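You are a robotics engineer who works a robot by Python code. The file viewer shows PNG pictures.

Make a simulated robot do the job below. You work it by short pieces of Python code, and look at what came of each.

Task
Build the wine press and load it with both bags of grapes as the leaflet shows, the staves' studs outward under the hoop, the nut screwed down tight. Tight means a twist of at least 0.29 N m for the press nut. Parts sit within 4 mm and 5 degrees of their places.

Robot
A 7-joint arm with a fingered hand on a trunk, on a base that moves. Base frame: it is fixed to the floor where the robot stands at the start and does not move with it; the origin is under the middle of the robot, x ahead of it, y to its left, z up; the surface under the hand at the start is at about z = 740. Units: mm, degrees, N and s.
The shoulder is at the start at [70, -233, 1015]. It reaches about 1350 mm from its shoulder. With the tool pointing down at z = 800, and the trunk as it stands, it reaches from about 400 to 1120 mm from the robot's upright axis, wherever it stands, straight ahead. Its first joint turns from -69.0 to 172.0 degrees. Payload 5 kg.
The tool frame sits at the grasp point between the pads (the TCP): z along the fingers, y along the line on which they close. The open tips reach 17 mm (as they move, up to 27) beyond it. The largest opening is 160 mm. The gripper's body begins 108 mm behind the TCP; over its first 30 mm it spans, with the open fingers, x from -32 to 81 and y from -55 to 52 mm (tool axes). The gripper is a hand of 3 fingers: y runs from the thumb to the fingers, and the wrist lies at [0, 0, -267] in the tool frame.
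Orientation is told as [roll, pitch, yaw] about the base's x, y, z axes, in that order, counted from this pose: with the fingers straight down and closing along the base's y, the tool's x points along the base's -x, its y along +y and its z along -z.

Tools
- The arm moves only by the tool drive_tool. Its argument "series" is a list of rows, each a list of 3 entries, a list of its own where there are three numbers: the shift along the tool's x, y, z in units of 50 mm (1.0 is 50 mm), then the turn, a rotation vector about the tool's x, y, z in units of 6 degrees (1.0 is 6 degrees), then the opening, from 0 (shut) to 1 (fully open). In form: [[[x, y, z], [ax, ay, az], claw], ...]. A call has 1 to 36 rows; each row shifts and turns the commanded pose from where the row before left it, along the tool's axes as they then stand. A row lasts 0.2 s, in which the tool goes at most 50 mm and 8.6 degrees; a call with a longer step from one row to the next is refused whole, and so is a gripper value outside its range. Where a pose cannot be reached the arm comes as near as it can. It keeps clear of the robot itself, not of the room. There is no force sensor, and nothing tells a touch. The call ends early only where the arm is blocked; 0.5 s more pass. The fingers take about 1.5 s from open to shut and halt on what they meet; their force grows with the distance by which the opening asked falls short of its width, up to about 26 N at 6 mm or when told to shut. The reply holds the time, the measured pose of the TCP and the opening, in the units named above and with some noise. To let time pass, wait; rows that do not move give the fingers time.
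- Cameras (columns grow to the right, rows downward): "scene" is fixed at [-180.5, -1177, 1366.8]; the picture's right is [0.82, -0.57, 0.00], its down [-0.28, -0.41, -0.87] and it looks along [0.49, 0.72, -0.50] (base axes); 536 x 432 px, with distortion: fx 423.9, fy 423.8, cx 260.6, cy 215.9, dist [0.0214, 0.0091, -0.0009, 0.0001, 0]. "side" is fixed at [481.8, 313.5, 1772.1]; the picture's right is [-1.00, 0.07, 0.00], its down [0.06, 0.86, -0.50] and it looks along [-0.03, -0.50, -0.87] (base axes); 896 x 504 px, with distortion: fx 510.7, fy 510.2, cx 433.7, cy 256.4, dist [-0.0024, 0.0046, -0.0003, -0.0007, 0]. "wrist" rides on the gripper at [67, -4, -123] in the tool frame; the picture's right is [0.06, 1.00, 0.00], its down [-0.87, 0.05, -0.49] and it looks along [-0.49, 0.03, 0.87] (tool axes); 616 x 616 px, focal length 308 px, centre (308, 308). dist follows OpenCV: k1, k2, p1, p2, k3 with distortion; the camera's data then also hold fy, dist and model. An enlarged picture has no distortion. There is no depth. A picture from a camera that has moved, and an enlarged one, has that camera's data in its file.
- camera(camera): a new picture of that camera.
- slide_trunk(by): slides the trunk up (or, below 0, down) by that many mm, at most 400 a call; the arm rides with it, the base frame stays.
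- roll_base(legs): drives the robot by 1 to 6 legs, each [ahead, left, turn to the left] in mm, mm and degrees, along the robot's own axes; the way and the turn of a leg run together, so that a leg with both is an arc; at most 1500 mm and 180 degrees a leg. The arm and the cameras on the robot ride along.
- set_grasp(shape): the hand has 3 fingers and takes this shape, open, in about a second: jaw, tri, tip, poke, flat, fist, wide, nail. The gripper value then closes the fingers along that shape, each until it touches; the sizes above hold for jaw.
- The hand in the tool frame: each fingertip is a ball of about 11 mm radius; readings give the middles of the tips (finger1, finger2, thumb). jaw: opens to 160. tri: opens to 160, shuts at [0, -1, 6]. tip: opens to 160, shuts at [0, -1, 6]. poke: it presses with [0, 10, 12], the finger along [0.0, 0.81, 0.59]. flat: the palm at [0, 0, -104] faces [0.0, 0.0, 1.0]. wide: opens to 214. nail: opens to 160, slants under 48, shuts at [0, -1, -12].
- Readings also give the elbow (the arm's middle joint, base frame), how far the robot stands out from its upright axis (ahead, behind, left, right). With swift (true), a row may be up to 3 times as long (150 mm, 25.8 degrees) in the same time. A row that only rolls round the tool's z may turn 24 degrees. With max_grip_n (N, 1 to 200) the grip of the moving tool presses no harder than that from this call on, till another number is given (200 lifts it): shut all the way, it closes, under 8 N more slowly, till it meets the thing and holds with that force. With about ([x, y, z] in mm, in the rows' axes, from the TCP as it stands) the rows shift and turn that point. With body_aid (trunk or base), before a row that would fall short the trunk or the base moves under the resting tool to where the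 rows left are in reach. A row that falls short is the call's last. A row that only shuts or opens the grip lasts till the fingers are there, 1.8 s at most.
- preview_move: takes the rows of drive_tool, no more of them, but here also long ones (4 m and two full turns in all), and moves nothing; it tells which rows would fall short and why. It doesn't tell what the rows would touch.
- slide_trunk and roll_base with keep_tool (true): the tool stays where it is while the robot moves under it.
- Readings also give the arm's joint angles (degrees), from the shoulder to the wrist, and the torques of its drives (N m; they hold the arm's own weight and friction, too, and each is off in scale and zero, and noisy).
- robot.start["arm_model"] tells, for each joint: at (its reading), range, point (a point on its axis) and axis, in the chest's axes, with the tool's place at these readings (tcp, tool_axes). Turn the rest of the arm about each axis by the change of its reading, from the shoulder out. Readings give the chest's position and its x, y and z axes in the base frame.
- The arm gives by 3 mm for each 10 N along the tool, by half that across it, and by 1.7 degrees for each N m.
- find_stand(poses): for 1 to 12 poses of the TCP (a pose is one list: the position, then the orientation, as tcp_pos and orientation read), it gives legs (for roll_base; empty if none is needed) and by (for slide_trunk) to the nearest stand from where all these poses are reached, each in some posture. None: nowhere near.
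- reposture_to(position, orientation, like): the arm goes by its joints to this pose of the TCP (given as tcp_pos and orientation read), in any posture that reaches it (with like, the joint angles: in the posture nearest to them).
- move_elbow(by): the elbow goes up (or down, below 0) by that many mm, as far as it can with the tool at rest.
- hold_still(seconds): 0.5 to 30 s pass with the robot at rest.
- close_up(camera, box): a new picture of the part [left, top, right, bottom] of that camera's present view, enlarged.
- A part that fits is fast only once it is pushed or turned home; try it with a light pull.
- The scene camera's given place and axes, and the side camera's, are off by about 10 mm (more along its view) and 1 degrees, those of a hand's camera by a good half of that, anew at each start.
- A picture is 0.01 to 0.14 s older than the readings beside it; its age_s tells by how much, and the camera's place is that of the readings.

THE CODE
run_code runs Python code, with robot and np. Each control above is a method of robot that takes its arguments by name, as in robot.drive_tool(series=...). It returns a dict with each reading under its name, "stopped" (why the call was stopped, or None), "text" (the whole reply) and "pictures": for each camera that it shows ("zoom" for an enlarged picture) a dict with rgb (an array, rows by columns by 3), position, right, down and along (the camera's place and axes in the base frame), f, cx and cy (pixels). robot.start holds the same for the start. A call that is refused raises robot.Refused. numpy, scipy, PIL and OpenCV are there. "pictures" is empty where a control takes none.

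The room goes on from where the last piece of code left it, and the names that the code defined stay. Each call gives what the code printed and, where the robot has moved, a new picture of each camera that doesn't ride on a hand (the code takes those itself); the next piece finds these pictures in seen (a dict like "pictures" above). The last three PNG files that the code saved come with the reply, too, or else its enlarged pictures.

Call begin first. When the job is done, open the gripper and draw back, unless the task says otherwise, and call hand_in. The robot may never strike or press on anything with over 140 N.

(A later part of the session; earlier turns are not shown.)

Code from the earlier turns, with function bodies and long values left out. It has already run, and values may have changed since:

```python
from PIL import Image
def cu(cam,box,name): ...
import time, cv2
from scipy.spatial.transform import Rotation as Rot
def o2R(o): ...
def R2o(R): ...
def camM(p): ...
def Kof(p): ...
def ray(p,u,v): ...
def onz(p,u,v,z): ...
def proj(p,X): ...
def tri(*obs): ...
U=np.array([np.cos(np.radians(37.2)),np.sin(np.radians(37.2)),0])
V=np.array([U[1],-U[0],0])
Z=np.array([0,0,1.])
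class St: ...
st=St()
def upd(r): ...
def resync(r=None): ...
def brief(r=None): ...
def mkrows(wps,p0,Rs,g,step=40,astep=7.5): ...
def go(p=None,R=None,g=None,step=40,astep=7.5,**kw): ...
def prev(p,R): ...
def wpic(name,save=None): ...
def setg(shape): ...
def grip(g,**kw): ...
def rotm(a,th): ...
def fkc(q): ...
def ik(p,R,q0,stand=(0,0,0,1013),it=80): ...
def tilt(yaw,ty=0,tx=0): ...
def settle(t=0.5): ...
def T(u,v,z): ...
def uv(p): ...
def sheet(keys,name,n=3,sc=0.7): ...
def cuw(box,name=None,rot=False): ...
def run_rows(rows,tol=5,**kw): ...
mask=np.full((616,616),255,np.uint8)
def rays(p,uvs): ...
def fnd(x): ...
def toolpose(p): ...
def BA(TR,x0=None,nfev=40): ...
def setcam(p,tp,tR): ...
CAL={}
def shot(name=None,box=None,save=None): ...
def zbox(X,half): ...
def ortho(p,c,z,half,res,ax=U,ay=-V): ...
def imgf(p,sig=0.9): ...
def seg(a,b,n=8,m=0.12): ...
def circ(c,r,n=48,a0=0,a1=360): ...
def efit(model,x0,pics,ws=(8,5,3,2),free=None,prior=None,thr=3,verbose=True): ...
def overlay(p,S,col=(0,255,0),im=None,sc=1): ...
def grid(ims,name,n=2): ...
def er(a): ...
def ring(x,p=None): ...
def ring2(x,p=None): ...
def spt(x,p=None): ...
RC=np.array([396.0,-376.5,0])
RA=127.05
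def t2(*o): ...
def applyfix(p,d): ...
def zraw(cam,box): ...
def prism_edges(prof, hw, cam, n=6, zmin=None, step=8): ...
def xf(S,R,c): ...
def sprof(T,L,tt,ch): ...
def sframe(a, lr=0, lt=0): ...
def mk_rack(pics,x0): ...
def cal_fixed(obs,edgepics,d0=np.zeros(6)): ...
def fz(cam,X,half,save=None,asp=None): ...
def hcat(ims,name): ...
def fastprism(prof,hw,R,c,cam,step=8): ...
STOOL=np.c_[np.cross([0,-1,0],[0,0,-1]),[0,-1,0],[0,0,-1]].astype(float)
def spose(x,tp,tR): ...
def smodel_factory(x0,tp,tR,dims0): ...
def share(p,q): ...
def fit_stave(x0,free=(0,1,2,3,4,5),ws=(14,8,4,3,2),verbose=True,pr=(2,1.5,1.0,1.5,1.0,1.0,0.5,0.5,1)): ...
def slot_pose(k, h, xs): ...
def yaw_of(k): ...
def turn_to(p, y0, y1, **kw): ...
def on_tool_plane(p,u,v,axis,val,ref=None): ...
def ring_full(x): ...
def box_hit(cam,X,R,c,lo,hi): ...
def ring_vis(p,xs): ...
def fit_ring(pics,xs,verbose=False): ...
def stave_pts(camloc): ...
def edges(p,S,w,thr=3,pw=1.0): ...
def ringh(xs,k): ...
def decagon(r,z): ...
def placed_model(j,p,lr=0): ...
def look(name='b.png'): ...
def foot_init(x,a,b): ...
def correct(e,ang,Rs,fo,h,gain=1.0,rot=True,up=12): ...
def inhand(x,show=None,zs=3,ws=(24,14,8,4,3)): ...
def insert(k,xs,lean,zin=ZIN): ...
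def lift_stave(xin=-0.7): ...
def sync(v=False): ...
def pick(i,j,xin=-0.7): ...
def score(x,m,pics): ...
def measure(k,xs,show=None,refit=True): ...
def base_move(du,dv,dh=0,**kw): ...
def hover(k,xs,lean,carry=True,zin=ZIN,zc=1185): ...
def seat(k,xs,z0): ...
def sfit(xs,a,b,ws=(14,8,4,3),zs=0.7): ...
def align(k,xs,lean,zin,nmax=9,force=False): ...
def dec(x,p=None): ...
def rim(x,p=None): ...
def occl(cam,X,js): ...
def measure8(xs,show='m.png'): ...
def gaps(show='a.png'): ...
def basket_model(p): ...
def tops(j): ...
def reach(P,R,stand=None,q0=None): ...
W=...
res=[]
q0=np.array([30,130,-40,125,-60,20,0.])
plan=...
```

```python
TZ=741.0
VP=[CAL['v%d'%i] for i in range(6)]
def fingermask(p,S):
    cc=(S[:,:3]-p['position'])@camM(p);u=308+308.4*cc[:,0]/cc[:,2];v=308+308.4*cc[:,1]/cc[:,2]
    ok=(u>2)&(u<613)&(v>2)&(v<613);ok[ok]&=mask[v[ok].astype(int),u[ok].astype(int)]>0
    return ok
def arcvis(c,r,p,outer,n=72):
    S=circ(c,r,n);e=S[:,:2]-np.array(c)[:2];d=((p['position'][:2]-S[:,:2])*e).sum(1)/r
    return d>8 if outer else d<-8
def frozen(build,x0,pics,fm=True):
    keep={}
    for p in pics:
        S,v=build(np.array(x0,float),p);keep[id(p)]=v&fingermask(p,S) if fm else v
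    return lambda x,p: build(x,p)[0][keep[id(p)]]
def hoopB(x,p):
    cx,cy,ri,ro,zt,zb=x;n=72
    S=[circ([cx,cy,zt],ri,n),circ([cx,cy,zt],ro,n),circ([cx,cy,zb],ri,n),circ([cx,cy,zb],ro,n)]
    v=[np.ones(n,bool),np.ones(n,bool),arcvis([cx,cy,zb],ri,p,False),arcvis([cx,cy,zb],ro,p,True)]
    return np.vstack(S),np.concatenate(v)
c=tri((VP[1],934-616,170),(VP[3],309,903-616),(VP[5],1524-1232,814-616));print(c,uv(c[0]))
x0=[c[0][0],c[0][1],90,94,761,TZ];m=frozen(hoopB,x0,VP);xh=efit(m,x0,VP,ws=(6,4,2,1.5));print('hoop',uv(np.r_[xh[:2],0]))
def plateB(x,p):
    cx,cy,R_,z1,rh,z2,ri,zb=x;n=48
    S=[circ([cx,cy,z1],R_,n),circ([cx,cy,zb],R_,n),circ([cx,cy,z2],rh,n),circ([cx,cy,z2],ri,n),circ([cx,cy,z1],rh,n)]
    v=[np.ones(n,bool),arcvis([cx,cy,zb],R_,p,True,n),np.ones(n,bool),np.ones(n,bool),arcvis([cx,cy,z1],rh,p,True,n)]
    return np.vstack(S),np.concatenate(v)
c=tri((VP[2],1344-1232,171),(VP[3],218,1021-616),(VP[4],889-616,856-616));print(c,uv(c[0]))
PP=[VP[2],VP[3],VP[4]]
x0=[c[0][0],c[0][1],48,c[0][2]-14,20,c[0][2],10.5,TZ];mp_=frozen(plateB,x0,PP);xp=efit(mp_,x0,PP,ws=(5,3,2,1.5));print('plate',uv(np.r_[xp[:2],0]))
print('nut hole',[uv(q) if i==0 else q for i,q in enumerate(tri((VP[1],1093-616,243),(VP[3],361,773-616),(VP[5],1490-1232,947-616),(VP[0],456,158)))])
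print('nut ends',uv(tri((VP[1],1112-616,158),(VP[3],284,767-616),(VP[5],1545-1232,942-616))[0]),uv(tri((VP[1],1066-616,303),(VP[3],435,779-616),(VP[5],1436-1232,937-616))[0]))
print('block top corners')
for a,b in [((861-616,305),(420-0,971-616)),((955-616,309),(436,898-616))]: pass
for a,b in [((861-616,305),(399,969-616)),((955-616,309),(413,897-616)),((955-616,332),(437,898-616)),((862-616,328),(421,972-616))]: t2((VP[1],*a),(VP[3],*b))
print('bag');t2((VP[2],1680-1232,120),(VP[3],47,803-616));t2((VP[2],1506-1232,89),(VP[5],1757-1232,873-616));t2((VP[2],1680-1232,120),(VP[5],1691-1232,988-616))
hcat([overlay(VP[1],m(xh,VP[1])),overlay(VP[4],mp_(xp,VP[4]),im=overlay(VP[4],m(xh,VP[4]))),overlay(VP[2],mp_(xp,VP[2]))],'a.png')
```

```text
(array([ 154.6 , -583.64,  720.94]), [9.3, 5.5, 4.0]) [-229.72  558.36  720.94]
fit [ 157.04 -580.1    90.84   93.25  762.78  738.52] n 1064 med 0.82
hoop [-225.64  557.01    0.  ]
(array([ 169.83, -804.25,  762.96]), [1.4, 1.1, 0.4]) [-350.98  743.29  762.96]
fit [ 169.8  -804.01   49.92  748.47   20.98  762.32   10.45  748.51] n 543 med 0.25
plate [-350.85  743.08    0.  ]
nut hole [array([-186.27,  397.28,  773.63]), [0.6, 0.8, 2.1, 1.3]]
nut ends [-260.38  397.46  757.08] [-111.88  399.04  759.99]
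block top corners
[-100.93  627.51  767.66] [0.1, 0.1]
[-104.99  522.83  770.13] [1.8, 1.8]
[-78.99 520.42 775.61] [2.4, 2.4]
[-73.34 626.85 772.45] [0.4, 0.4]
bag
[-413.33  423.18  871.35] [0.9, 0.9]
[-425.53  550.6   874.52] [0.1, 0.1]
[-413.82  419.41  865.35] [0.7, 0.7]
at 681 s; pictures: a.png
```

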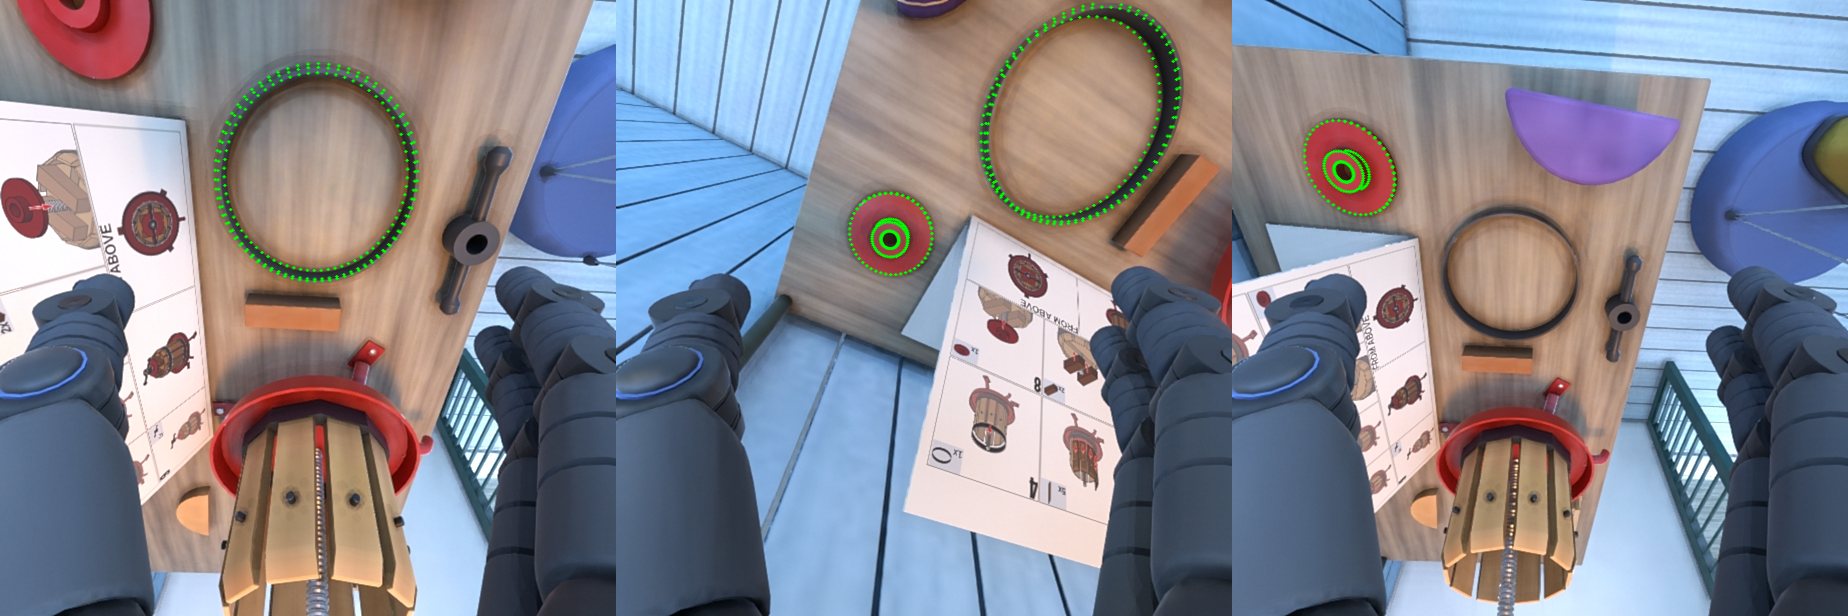

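```python
print('leaflet corner',uv(onz(VP[1],802-616,120,741)),uv(onz(VP[1],828-616,445,741)))
HC=np.r_[xh[:2],0];YH=82.0   # tool y along (-U -V)? check below
for y in (-8,82,172): print(y,uv(tilt(y)[:,1]))
YH=-8.0
turn_to(HC+Z*960,st.yaw,YH);st.yaw=YH
setg('wide');print(st.last['fingertips'],st.last['opening'])
for g in (0.87,0.95):
    grip(g);settle();print(g,st.last['fingertips'],st.last['opening'])
    c=fz('scene',st.p+Z*50,90)
sync()
p=shot('hz',[190,70,460,340]);pf=shot()
m=frozen(hoopB,xh,[p],fm=False);xh2=efit(m,np.r_[xh[:2],89.5,93,762,741],[p],ws=(6,4,2),free=[0,1,2,3,5]);
hcat([overlay(p,m(xh2,p)),p['rgb'],c['rgb']],'a.png')
d_=fz('side',HC+Z*750,42);c2=fz('scene',HC+Z*750,45)
hcat([overlay(d_,frozen(hoopB,xh2,[d_],False)(xh2,d_)),overlay(c2,frozen(hoopB,xh2,[c2],False)(xh2,c2))],'b.png')
```

```text
leaflet corner [-275.05  677.49  741.  ] [176.42 697.9  741.  ]
-8 [ 0.71 -0.7   0.  ]
82 [-0.7  -0.71  0.  ]
172 [-0.71  0.7   0.  ]
[[14.7, 117.5, -11.2], [-15.1, 118.2, -10.5], [0.6, -118.4, -14.7]] 212.8
0.87 [[14.5, 103.5, -1.1], [-14.4, 103.4, -0.7], [-0.6, -105.3, -3.3]] 184.3
0.95 [[15.3, 111.1, -8.0], [-14.8, 112.0, -8.2], [-0.3, -112.5, -10.1]] 204.1
fit [ 157.92 -577.94   90.11   93.4   762.    738.01] n 210 med 0.04
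at 690 s; pictures: scene, side, a.png, b.png
```

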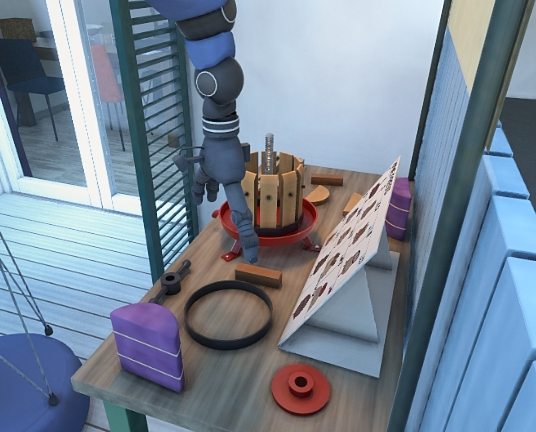

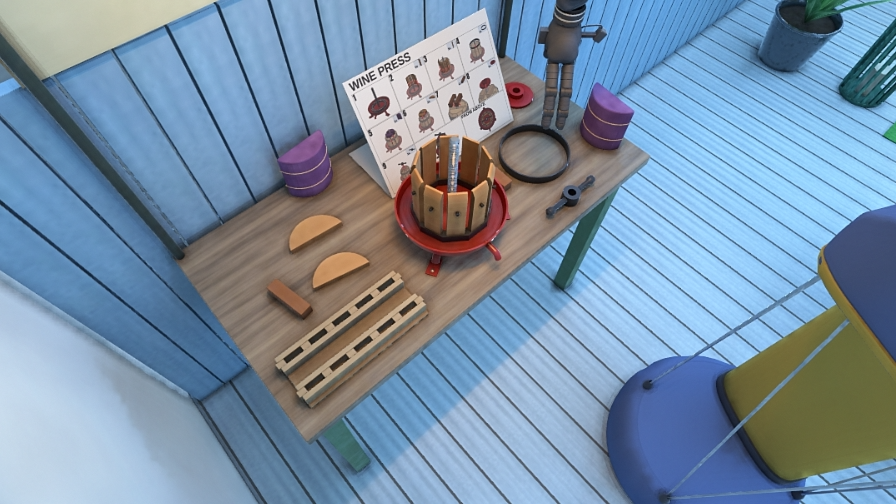

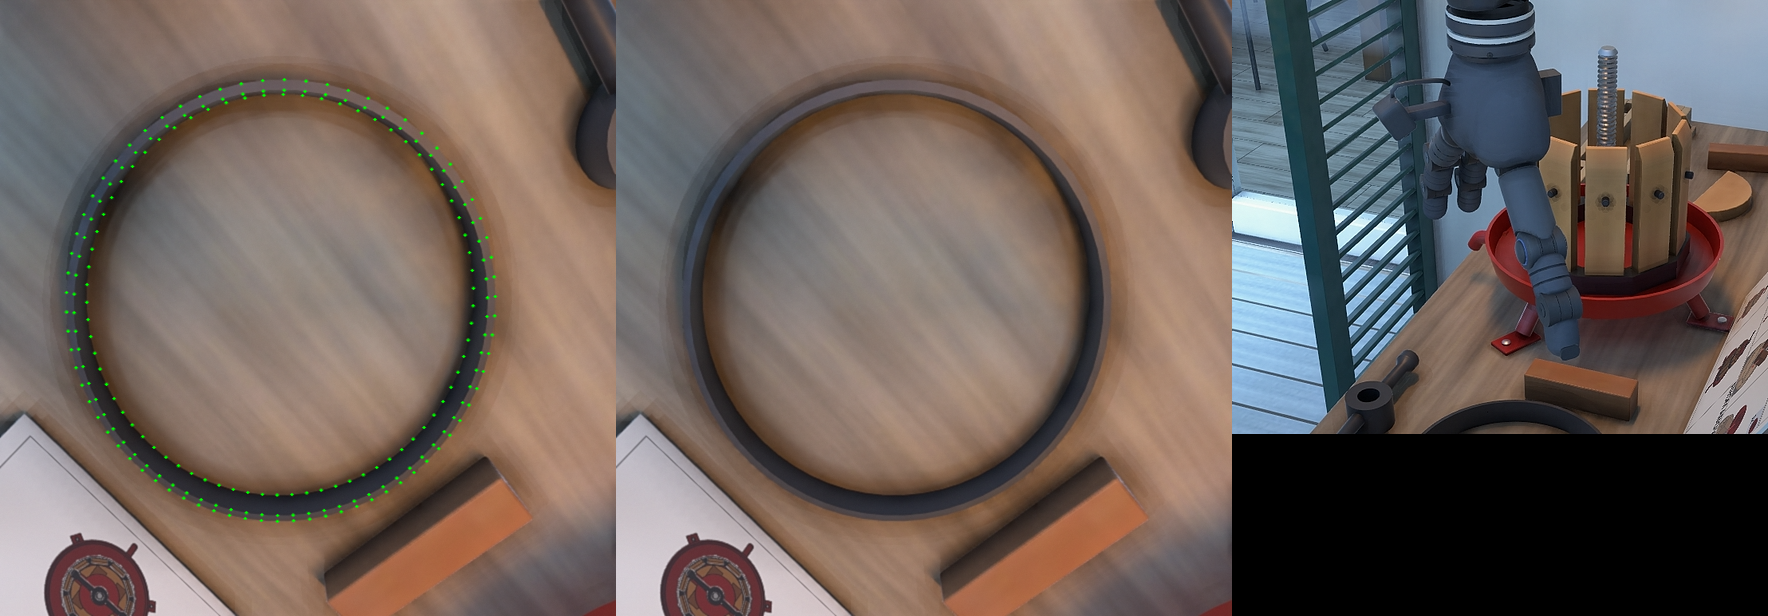

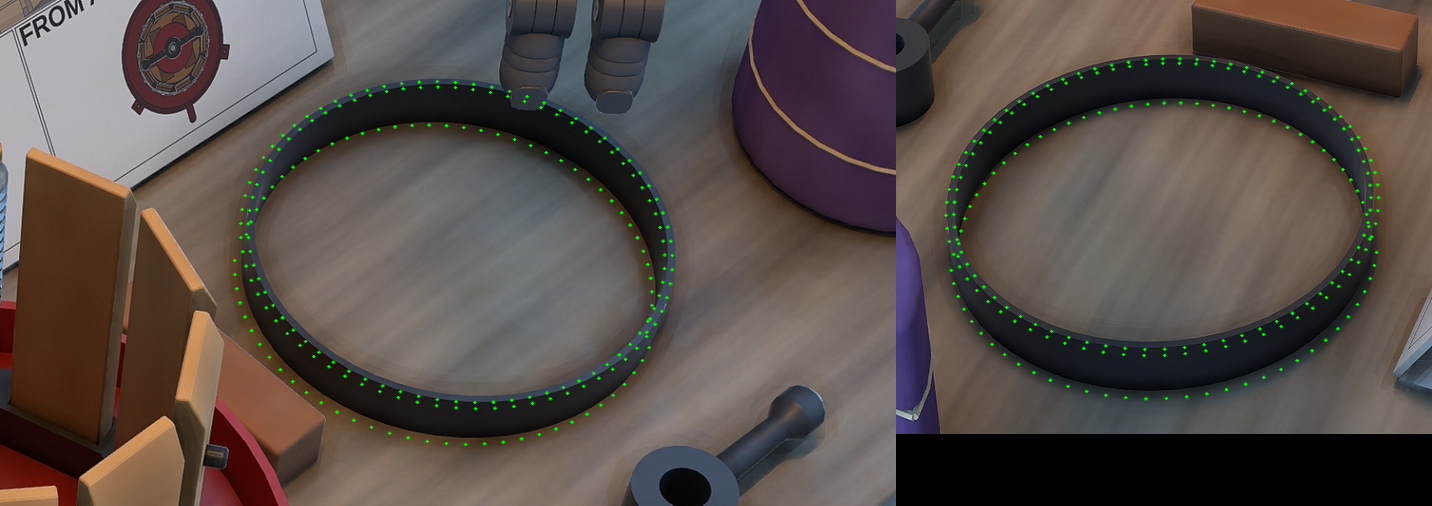

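```python
go(HC+Z*1000,tilt(60),g=0.87);sync()
c=fz('scene',st.p+Z*45,75);p=shot()
Rt=p['tR'];tp=p['tp']
def tl(pts): return np.c_[np.array(pts)@Rt.T+tp,np.zeros((len(pts),3))]
pts=[[0,y,z] for y in range(-120,121,10) for z in (0,-33)]+[[0,0,z] for z in range(-110,0,10)]
pts2=[[0,s*y,-z] for s in (-1,1) for y,z in [(74,33),(79,33),(86,16),(86,0),(93,8),(93,-16)]]
im=overlay(c,tl(pts),sc=2);im=overlay(c,tl(pts2),(255,0,0),im,2);Image.fromarray(im).save('a.png')
print(st.last['fingertips'])
```

```text
[[14.8, 104.1, -2.2], [-15.6, 103.0, -2.2], [0.0, -104.2, -4.2]]
at 693 s; pictures: scene, side, a.png
```

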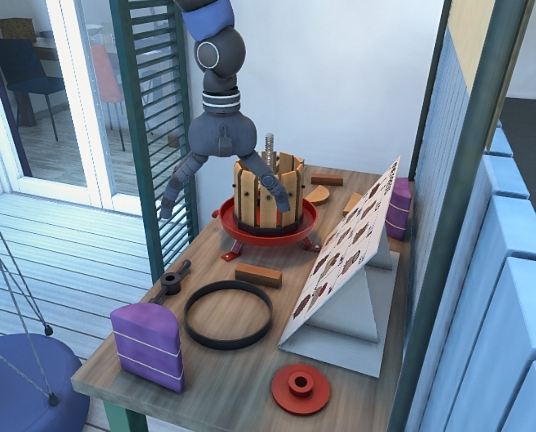

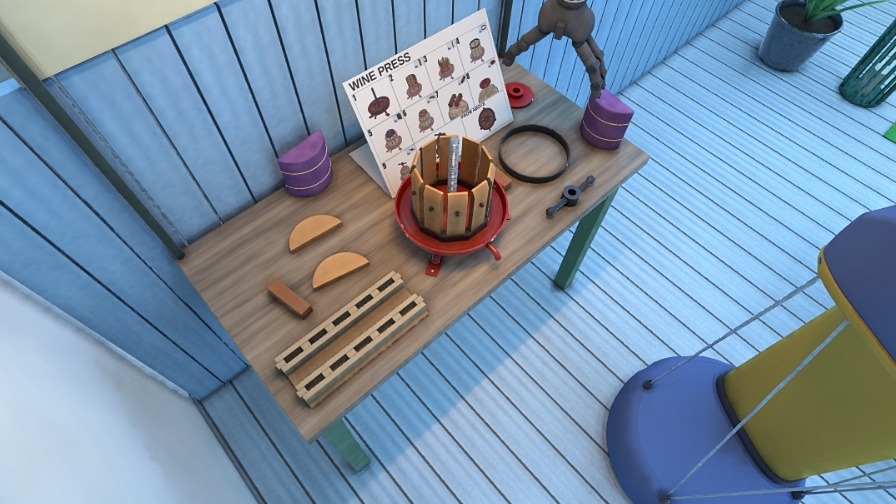

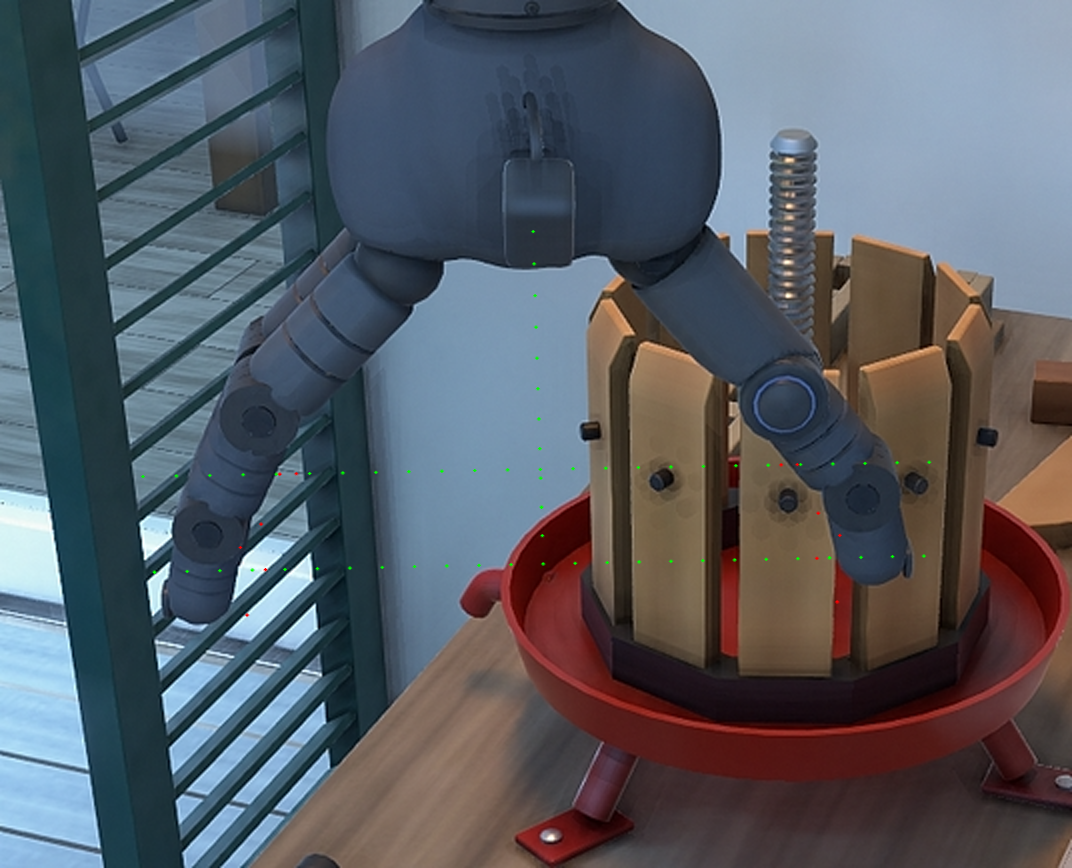

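```python
HC=np.array([157.5,-578.7,0])
go(HC+Z*900,tilt(YH),g=0.96);sync()
go(HC+Z*800,tilt(YH));settle()
p=shot();x0=np.r_[HC[:2],89.5,93,765,741];m=frozen(hoopB,x0,[p],fm=False)
p=shot(box=[130,0,500,370]);m=frozen(hoopB,x0,[p]);x=efit(m,x0,[p],ws=(6,4,2),free=[0,1])
rel=p['tR'].T@(np.r_[x[:2],765]-p['tp']);print(rel)
a=overlay(p,m(x,p))
P=st.p+st.R@[rel[0],rel[1]+0.5,0];P[2]=756.5
go(P+[0,0,25]);go(P,step=8);settle()
grip(0,max_grip_n=20);grip(0);settle();print(st.last['opening'],st.last['fingertips'])
go(st.p+[0,0,15],step=5);settle();print(st.last['opening'],st.last['fingertips'])
b=shot();c=fz('scene',HC+Z*790,70);hcat([a,b['rgb'],c['rgb']],'a.png')
```

```text
fit [ 158.26 -578.     89.5    93.    765.    741.  ] n 152 med 0.76
[-0.66  1.22 35.26]
181.6 [[15.3, 97.7, 1.3], [-15.4, 97.6, 2.6], [0.4, -104.0, -2.8]]
180.3 [[15.3, 97.7, 1.3], [-15.4, 97.6, 2.6], [0.6, -104.9, -3.0]]
at 703 s; pictures: scene, side, a.png
```

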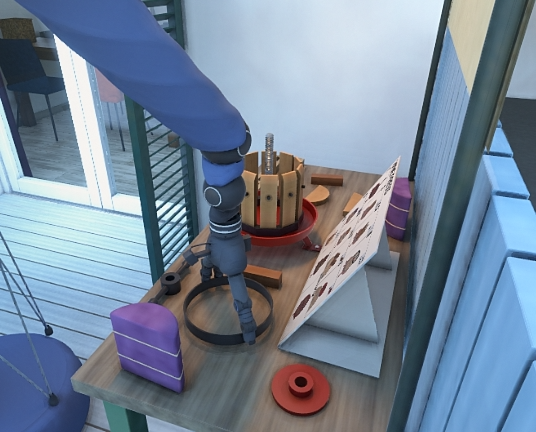

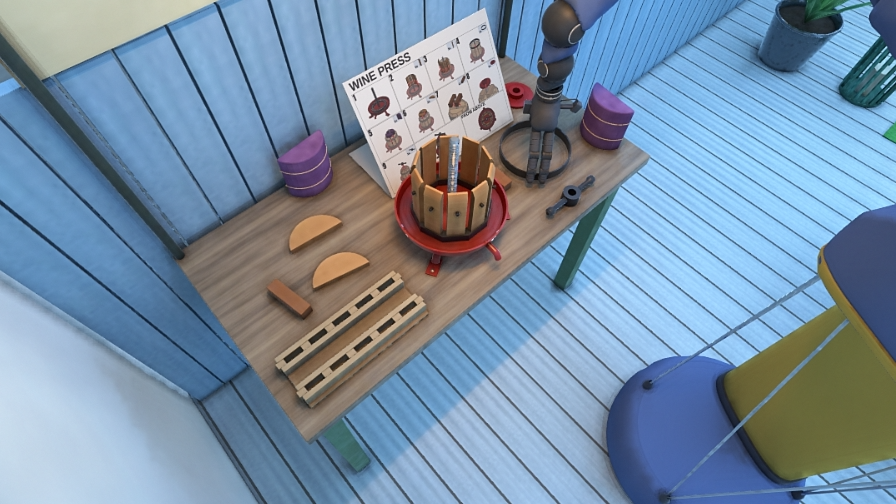

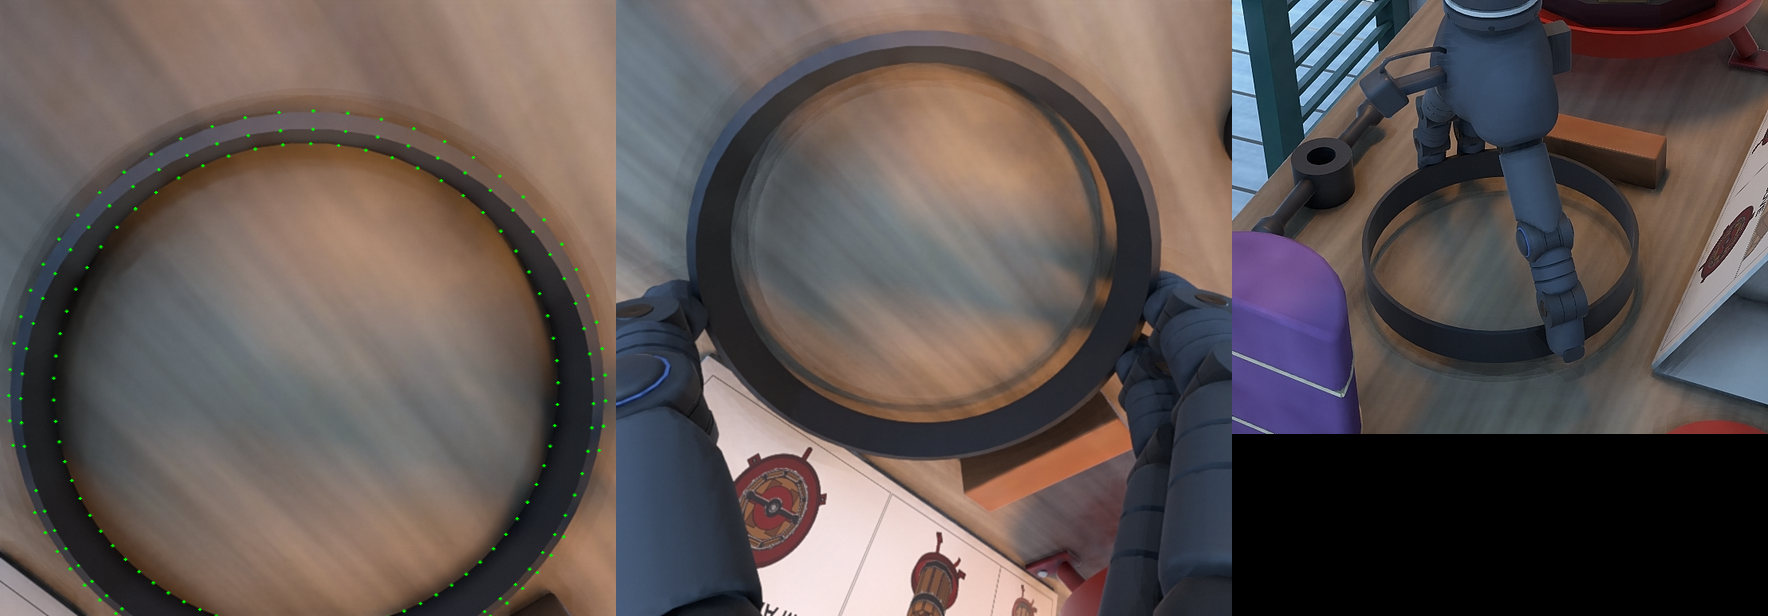

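```python
HD=[89.6,93.0,24.]
def hoop_local(cam):
    ri,ro,H=HD;n=90;p={'position':cam}
    S=[circ([0,0,0],ri,n),circ([0,0,0],ro,n),circ([0,0,-H],ri,n),circ([0,0,-H],ro,n)]
    v=[np.ones(n,bool),np.ones(n,bool),arcvis([0,0,0],ri,p,False,n),arcvis([0,0,0],ro,p,True,n)]
    S=np.vstack(S);return S[np.concatenate(v)&(np.abs(S[:,0])>32)]
def fit_obj(localf,x0,pics,ws=(8,5,3,2),free=(0,1,2,3,4),prior=(3,3,2,2,2,2)):
    a=pics[0];x=np.array(x0,float)
    for w in (ws,(2,)):
        R,c=spose(x,a['tp'],a['tR']);P=localf(R.T@(a['position']-c))
        m=lambda x,p: xf(P,*spose(x,a['tp'],a['tR']))
        x=efit(m,x,pics,ws=w,free=list(free),prior=prior,verbose=False)
    return x,m
p=shot();xo,m=fit_obj(hoop_local,[0,-3.5,-8.5,0,0,0],[p]);print(xo)
go(st.p+[0,0,60],step=15);go([st.p[0],st.p[1],1085],step=30)
go(RC+Z*1085,tilt(1.05),step=25);st.yaw=1.05;sync();print(st.last['opening'],st.last['fingertips'],st.last['joint angles'])
p=shot();xo,m=fit_obj(hoop_local,xo,[p]);print(xo)
c=fz('scene',RC+Z*1030,80);d_=fz('side',RC+Z*1030,70)
R,cc=spose(xo,p['tp'],p['tR']);S=xf(np.vstack([circ([0,0,0],93,60),circ([0,0,-24],93,60)]),R,cc)
Image.fromarray(overlay(p,m(xo,p),sc=1.5)).save('a.png');hcat([overlay(c,S),overlay(d_,S)],'b.png')
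```

```text
[ 0.38 -2.28 -6.62 -0.11  0.44  0.  ]
179.0 [[15.5, 97.8, 2.8], [-15.4, 97.6, 2.6], [0.6, -104.9, -3.0]] [-27.5, 132.7, 6.0, 106.7, -52.1, 27.3, 49.8]
[ 0.33 -2.45 -5.96  0.05 -0.31  0.  ]
at 710 s; pictures: scene, side, a.png, b.png
```

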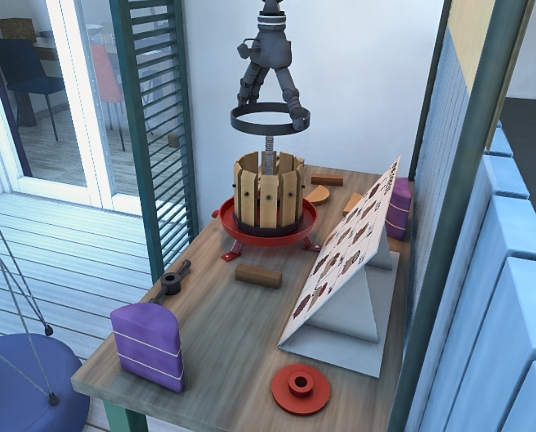

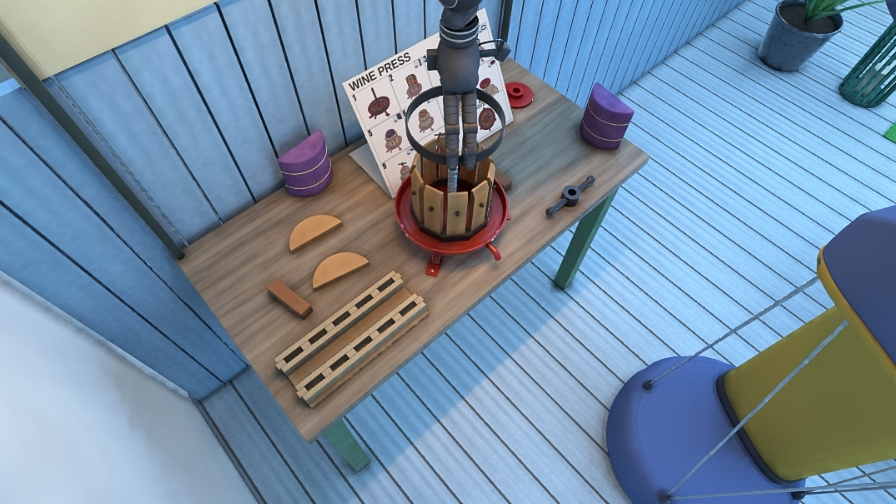

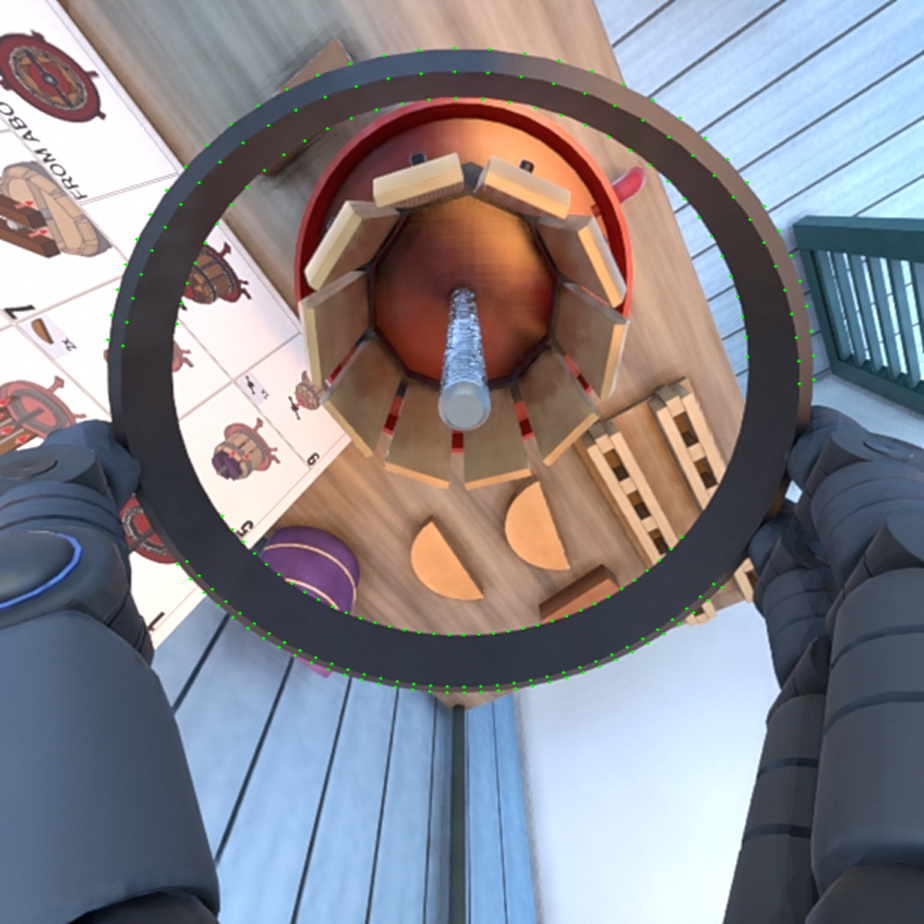

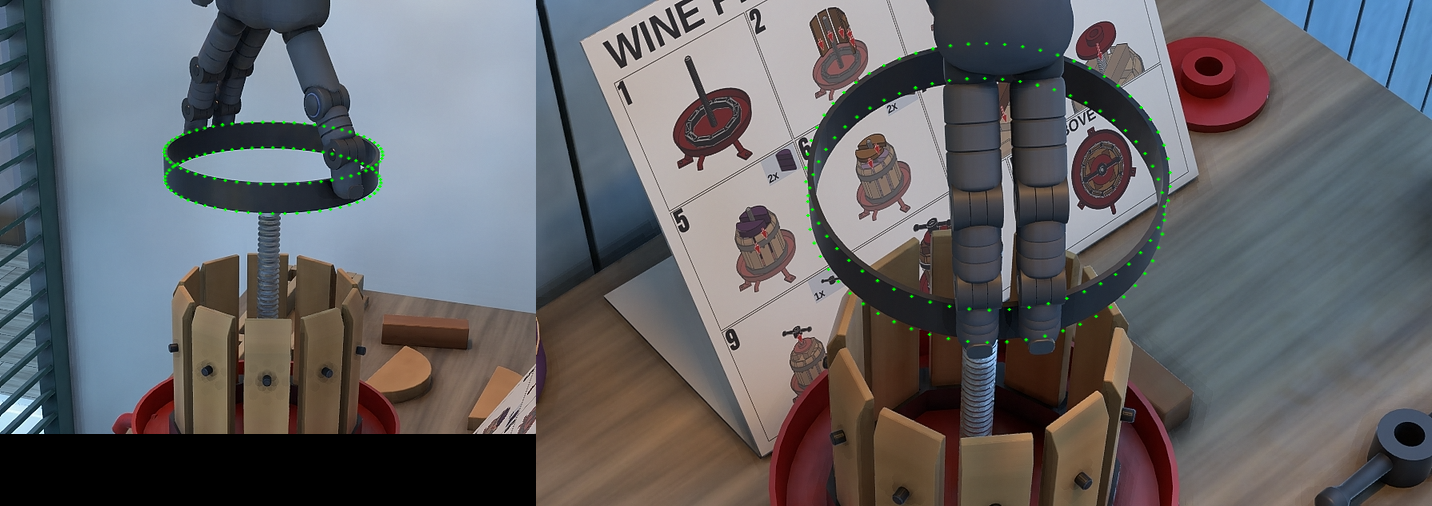

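```python
TOPS=np.vstack([tops(j) for j in range(10)])
def fit_tops(p,keep=None,ws=(6,4,2),show=False):
    S=TOPS[fingermask(p,TOPS)] if keep is None else TOPS[keep]
    m=lambda x,p_: S+np.r_[x[:3],0,0,0]
    x=efit(m,[0,0,0],[p],ws=ws,prior=[2,2,0.7],verbose=False);return x,m
def obj_goal(x,c,Rw):
    Rrel=Rot.from_rotvec(np.radians(x[3:6])).as_matrix()@STOOL;R=Rw@Rrel.T;return c-R@x[:3],R
Rw=tilt(1.05)@STOOL
P,R=obj_goal(xo,RC+Z*(1010+24),Rw);go(P,R,step=15);settle()
p=shot();xo,m=fit_obj(hoop_local,xo,[p]);xt,mt_=fit_tops(p);R_,cc=spose(xo,p['tp'],p['tR']);err=cc-RC-np.r_[xt[:2],0];print(xo,xt,err)
a=overlay(p,mt_(xt,p),(255,255,0),overlay(p,m(xo,p)))
assert np.abs(err[:2]).max()<4
go(st.p-np.r_[err[:2],0]-Z*(err[2]-24-972),step=10);settle()
p=shot();xo,m=fit_obj(hoop_local,xo,[p]);xt,mt_=fit_tops(p);R_,cc=spose(xo,p['tp'],p['tR']);err=cc-RC-np.r_[xt[:2],0];print(xo,xt,err)
b=overlay(p,mt_(xt,p),(255,255,0),overlay(p,m(xo,p)))
assert np.abs(err[:2]).max()<2.5
tq0=np.array(st.last['joint torques']);off0=p['tp'][2]-st.p[2];zh=st.p[2]-(err[2]-24)
Pxy=st.p-np.r_[err[:2]*0.6,0]
for zb in (958,950,942,934,929):
    go([Pxy[0],Pxy[1],zh+zb],step=4);settle();p=shot();lag=p['tp'][2]-st.p[2]-off0
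    xo,m=fit_obj(hoop_local,xo,[p],ws=(4,2));print(zb,round(lag,1),xo,np.array(st.last['joint torques'])-tq0)
    if lag>2.2 or np.abs(xo[3:5]).max()>2.5: break
hcat([a,b,p['rgb']],'a.png');look()
```

```text
[ 0.29 -2.69 -6.17 -0.02 -0.46  0.  ] [ 0.58  0.09 -2.35] [  -0.06   -1.81 1034.31]
[ 0.32 -2.7  -6.11 -0.03 -0.51  0.  ] [-0.17  0.07 -2.53] [ -0.39   0.02 996.3 ]
958 0.1 [ 0.29 -2.43 -6.03 -0.05 -0.7   0.  ] [ 1.21 -1.03 -0.1   0.98  0.11  0.07 -0.01]
950 -0.7 [ 0.31 -2.43 -6.   -0.04 -0.67  0.  ] [ 1.63 -1.02 -0.38  1.2   0.09  0.01  0.02]
942 0.2 [ 0.41 -2.41 -5.83  0.02 -0.79  0.  ] [ 1.04 -1.53 -0.37  1.6   0.05 -0.03  0.09]
934 0.4 [ 0.44 -2.46 -5.87 -0.02 -0.91  0.  ] [ 1.92 -1.76 -0.46  1.66  0.02  0.01  0.07]
929 0.7 [ 0.45 -2.5  -5.91 -0.06 -0.95  0.  ] [ 1.25 -2.53 -0.3   2.    0.04  0.03 -0.06]
at 721 s; pictures: scene, side, a.png, b.png
```

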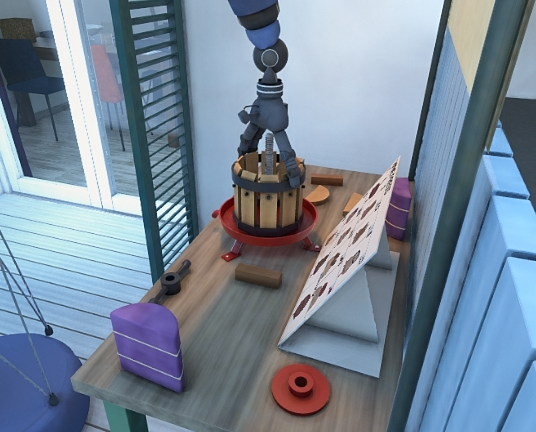

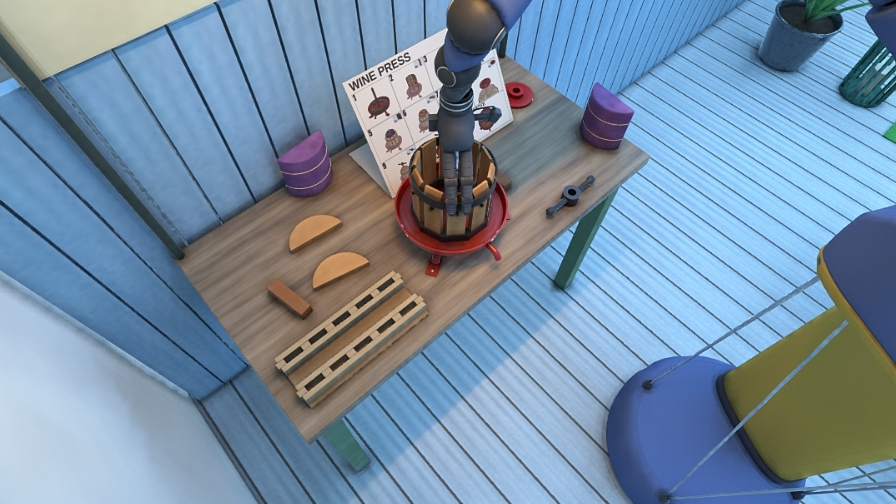

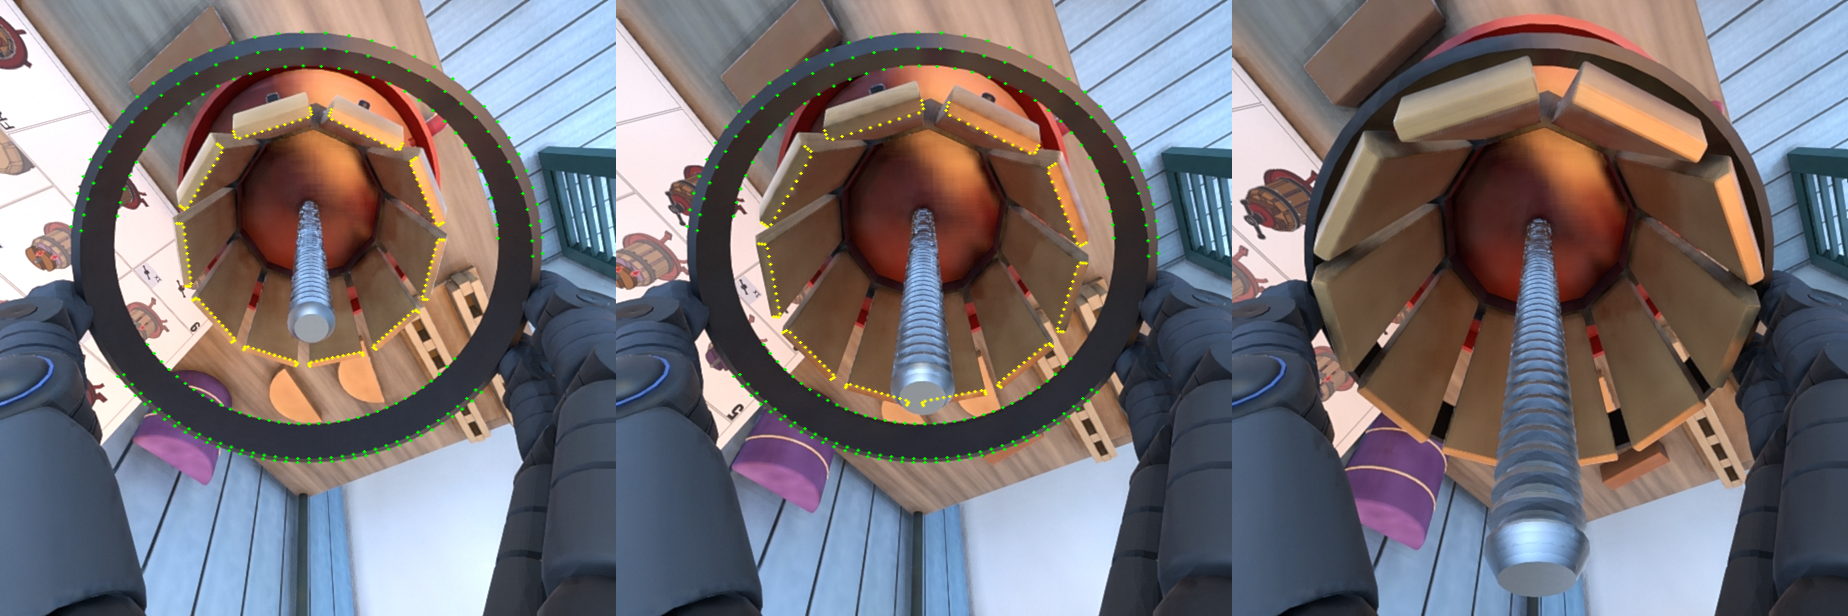

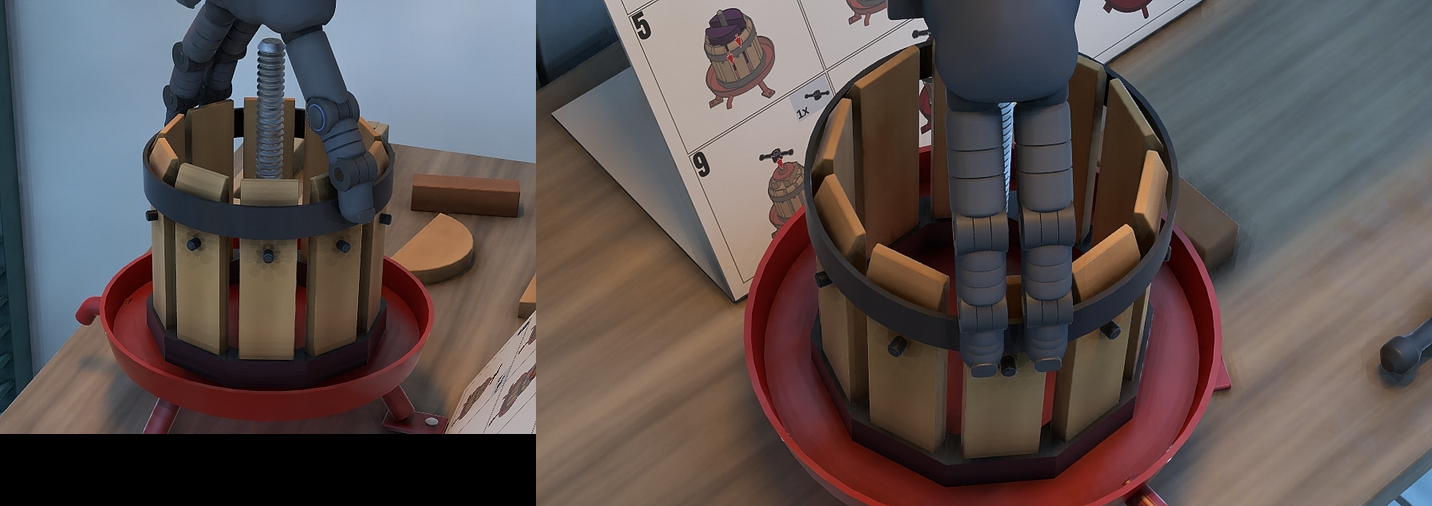

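```python
tq1=np.array(st.last['joint torques'])
for zb in (926.5,924,921.5):
    go([Pxy[0],Pxy[1],zh+zb],step=3);settle();p=shot();lag=p['tp'][2]-st.p[2]-off0;dq=np.array(st.last['joint torques'])-tq1
    print(zb,round(lag,1),dq,st.last['fingertips'])
    if lag>1.6 or dq[3]>1.5: break
grip(0.9);grip(0.96);settle()
go(st.p+[0,0,40],step=10);go(RC+Z*1100);sync()
c,d_=look()
x0=np.r_[RC[:2],89.6,93,942,918]
def hoop_out(x,p):
    n=90;S=[circ([x[0],x[1],x[4]],93,n),circ([x[0],x[1],x[5]],93,n)];v=arcvis([x[0],x[1],0],93,p,True,n)
    return np.vstack(S),np.r_[v,v]
for p in (c,d_):
    m=frozen(hoop_out,x0,[p],False);efit(m,x0,[p],ws=(6,4,2),free=[4,5])
shot(box=[150,40,480,370],save='a.png')
```

```text
926.5 0.3 [ 0.34  0.64 -0.19 -0.46  0.07 -0.08  0.1 ] [[14.7, 97.0, 1.4], [-14.7, 98.5, 2.2], [-0.2, -105.3, -3.3]]
924 0.2 [ 0.29  0.61 -0.16 -0.36  0.04 -0.11  0.1 ] [[14.7, 97.0, 1.4], [-14.7, 98.5, 2.2], [-0.2, -105.3, -3.3]]
921.5 0.2 [ 0.46  0.21 -0.32 -0.84  0.06 -0.01  0.08] [[15.2, 97.4, 3.2], [-14.9, 97.5, 1.9], [-0.2, -105.3, -3.3]]
fit [ 396.   -376.5    89.6    93.    944.73  919.01] n 77 med 0.45
fit [ 396.   -376.5    89.6    93.    944.94  920.95] n 78 med 0.25
at 730 s; pictures: scene, side, b.png, a.png
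```

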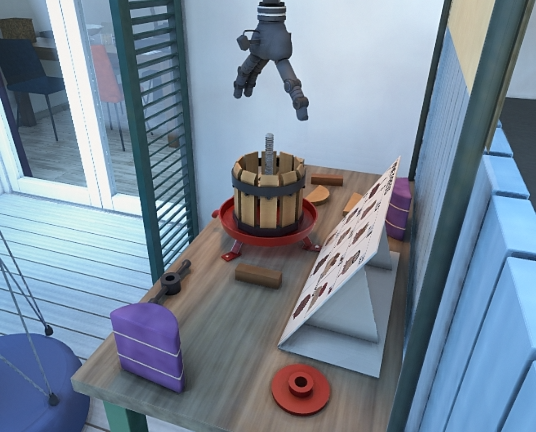

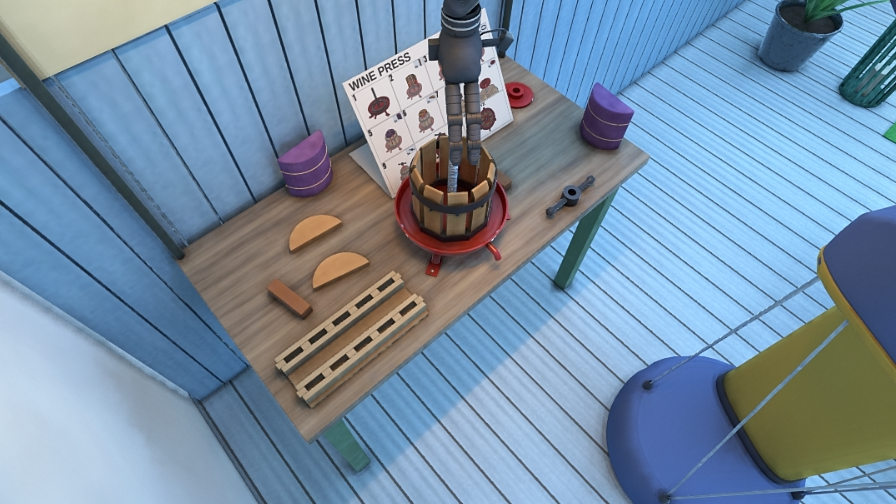

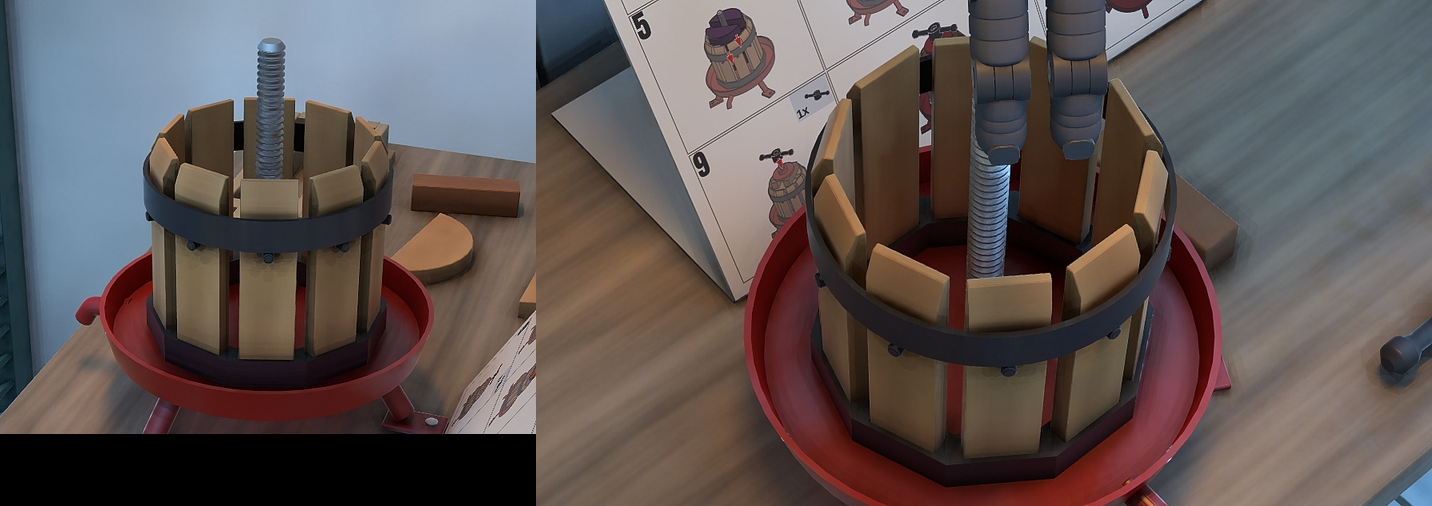

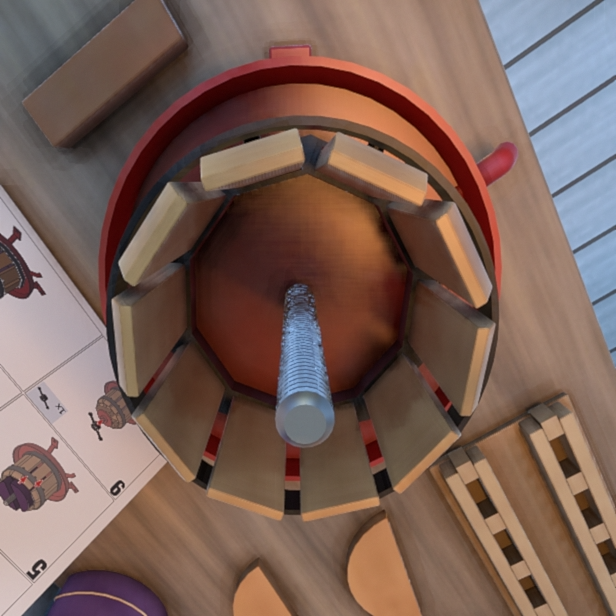

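```python
c=fz('scene',RC+Z*920,36);d_=fz('side',RC+Z*915+er(RA)*40,42)
Image.fromarray(cv2.resize(c['rgb'],None,fx=2,fy=2,interpolation=cv2.INTER_CUBIC)).save('a.png');Image.fromarray(cv2.resize(d_['rgb'][:,150:750],None,fx=2,fy=2,interpolation=cv2.INTER_CUBIC)).save('b.png')
```

```text
at 730 s; pictures: a.png, b.png
```

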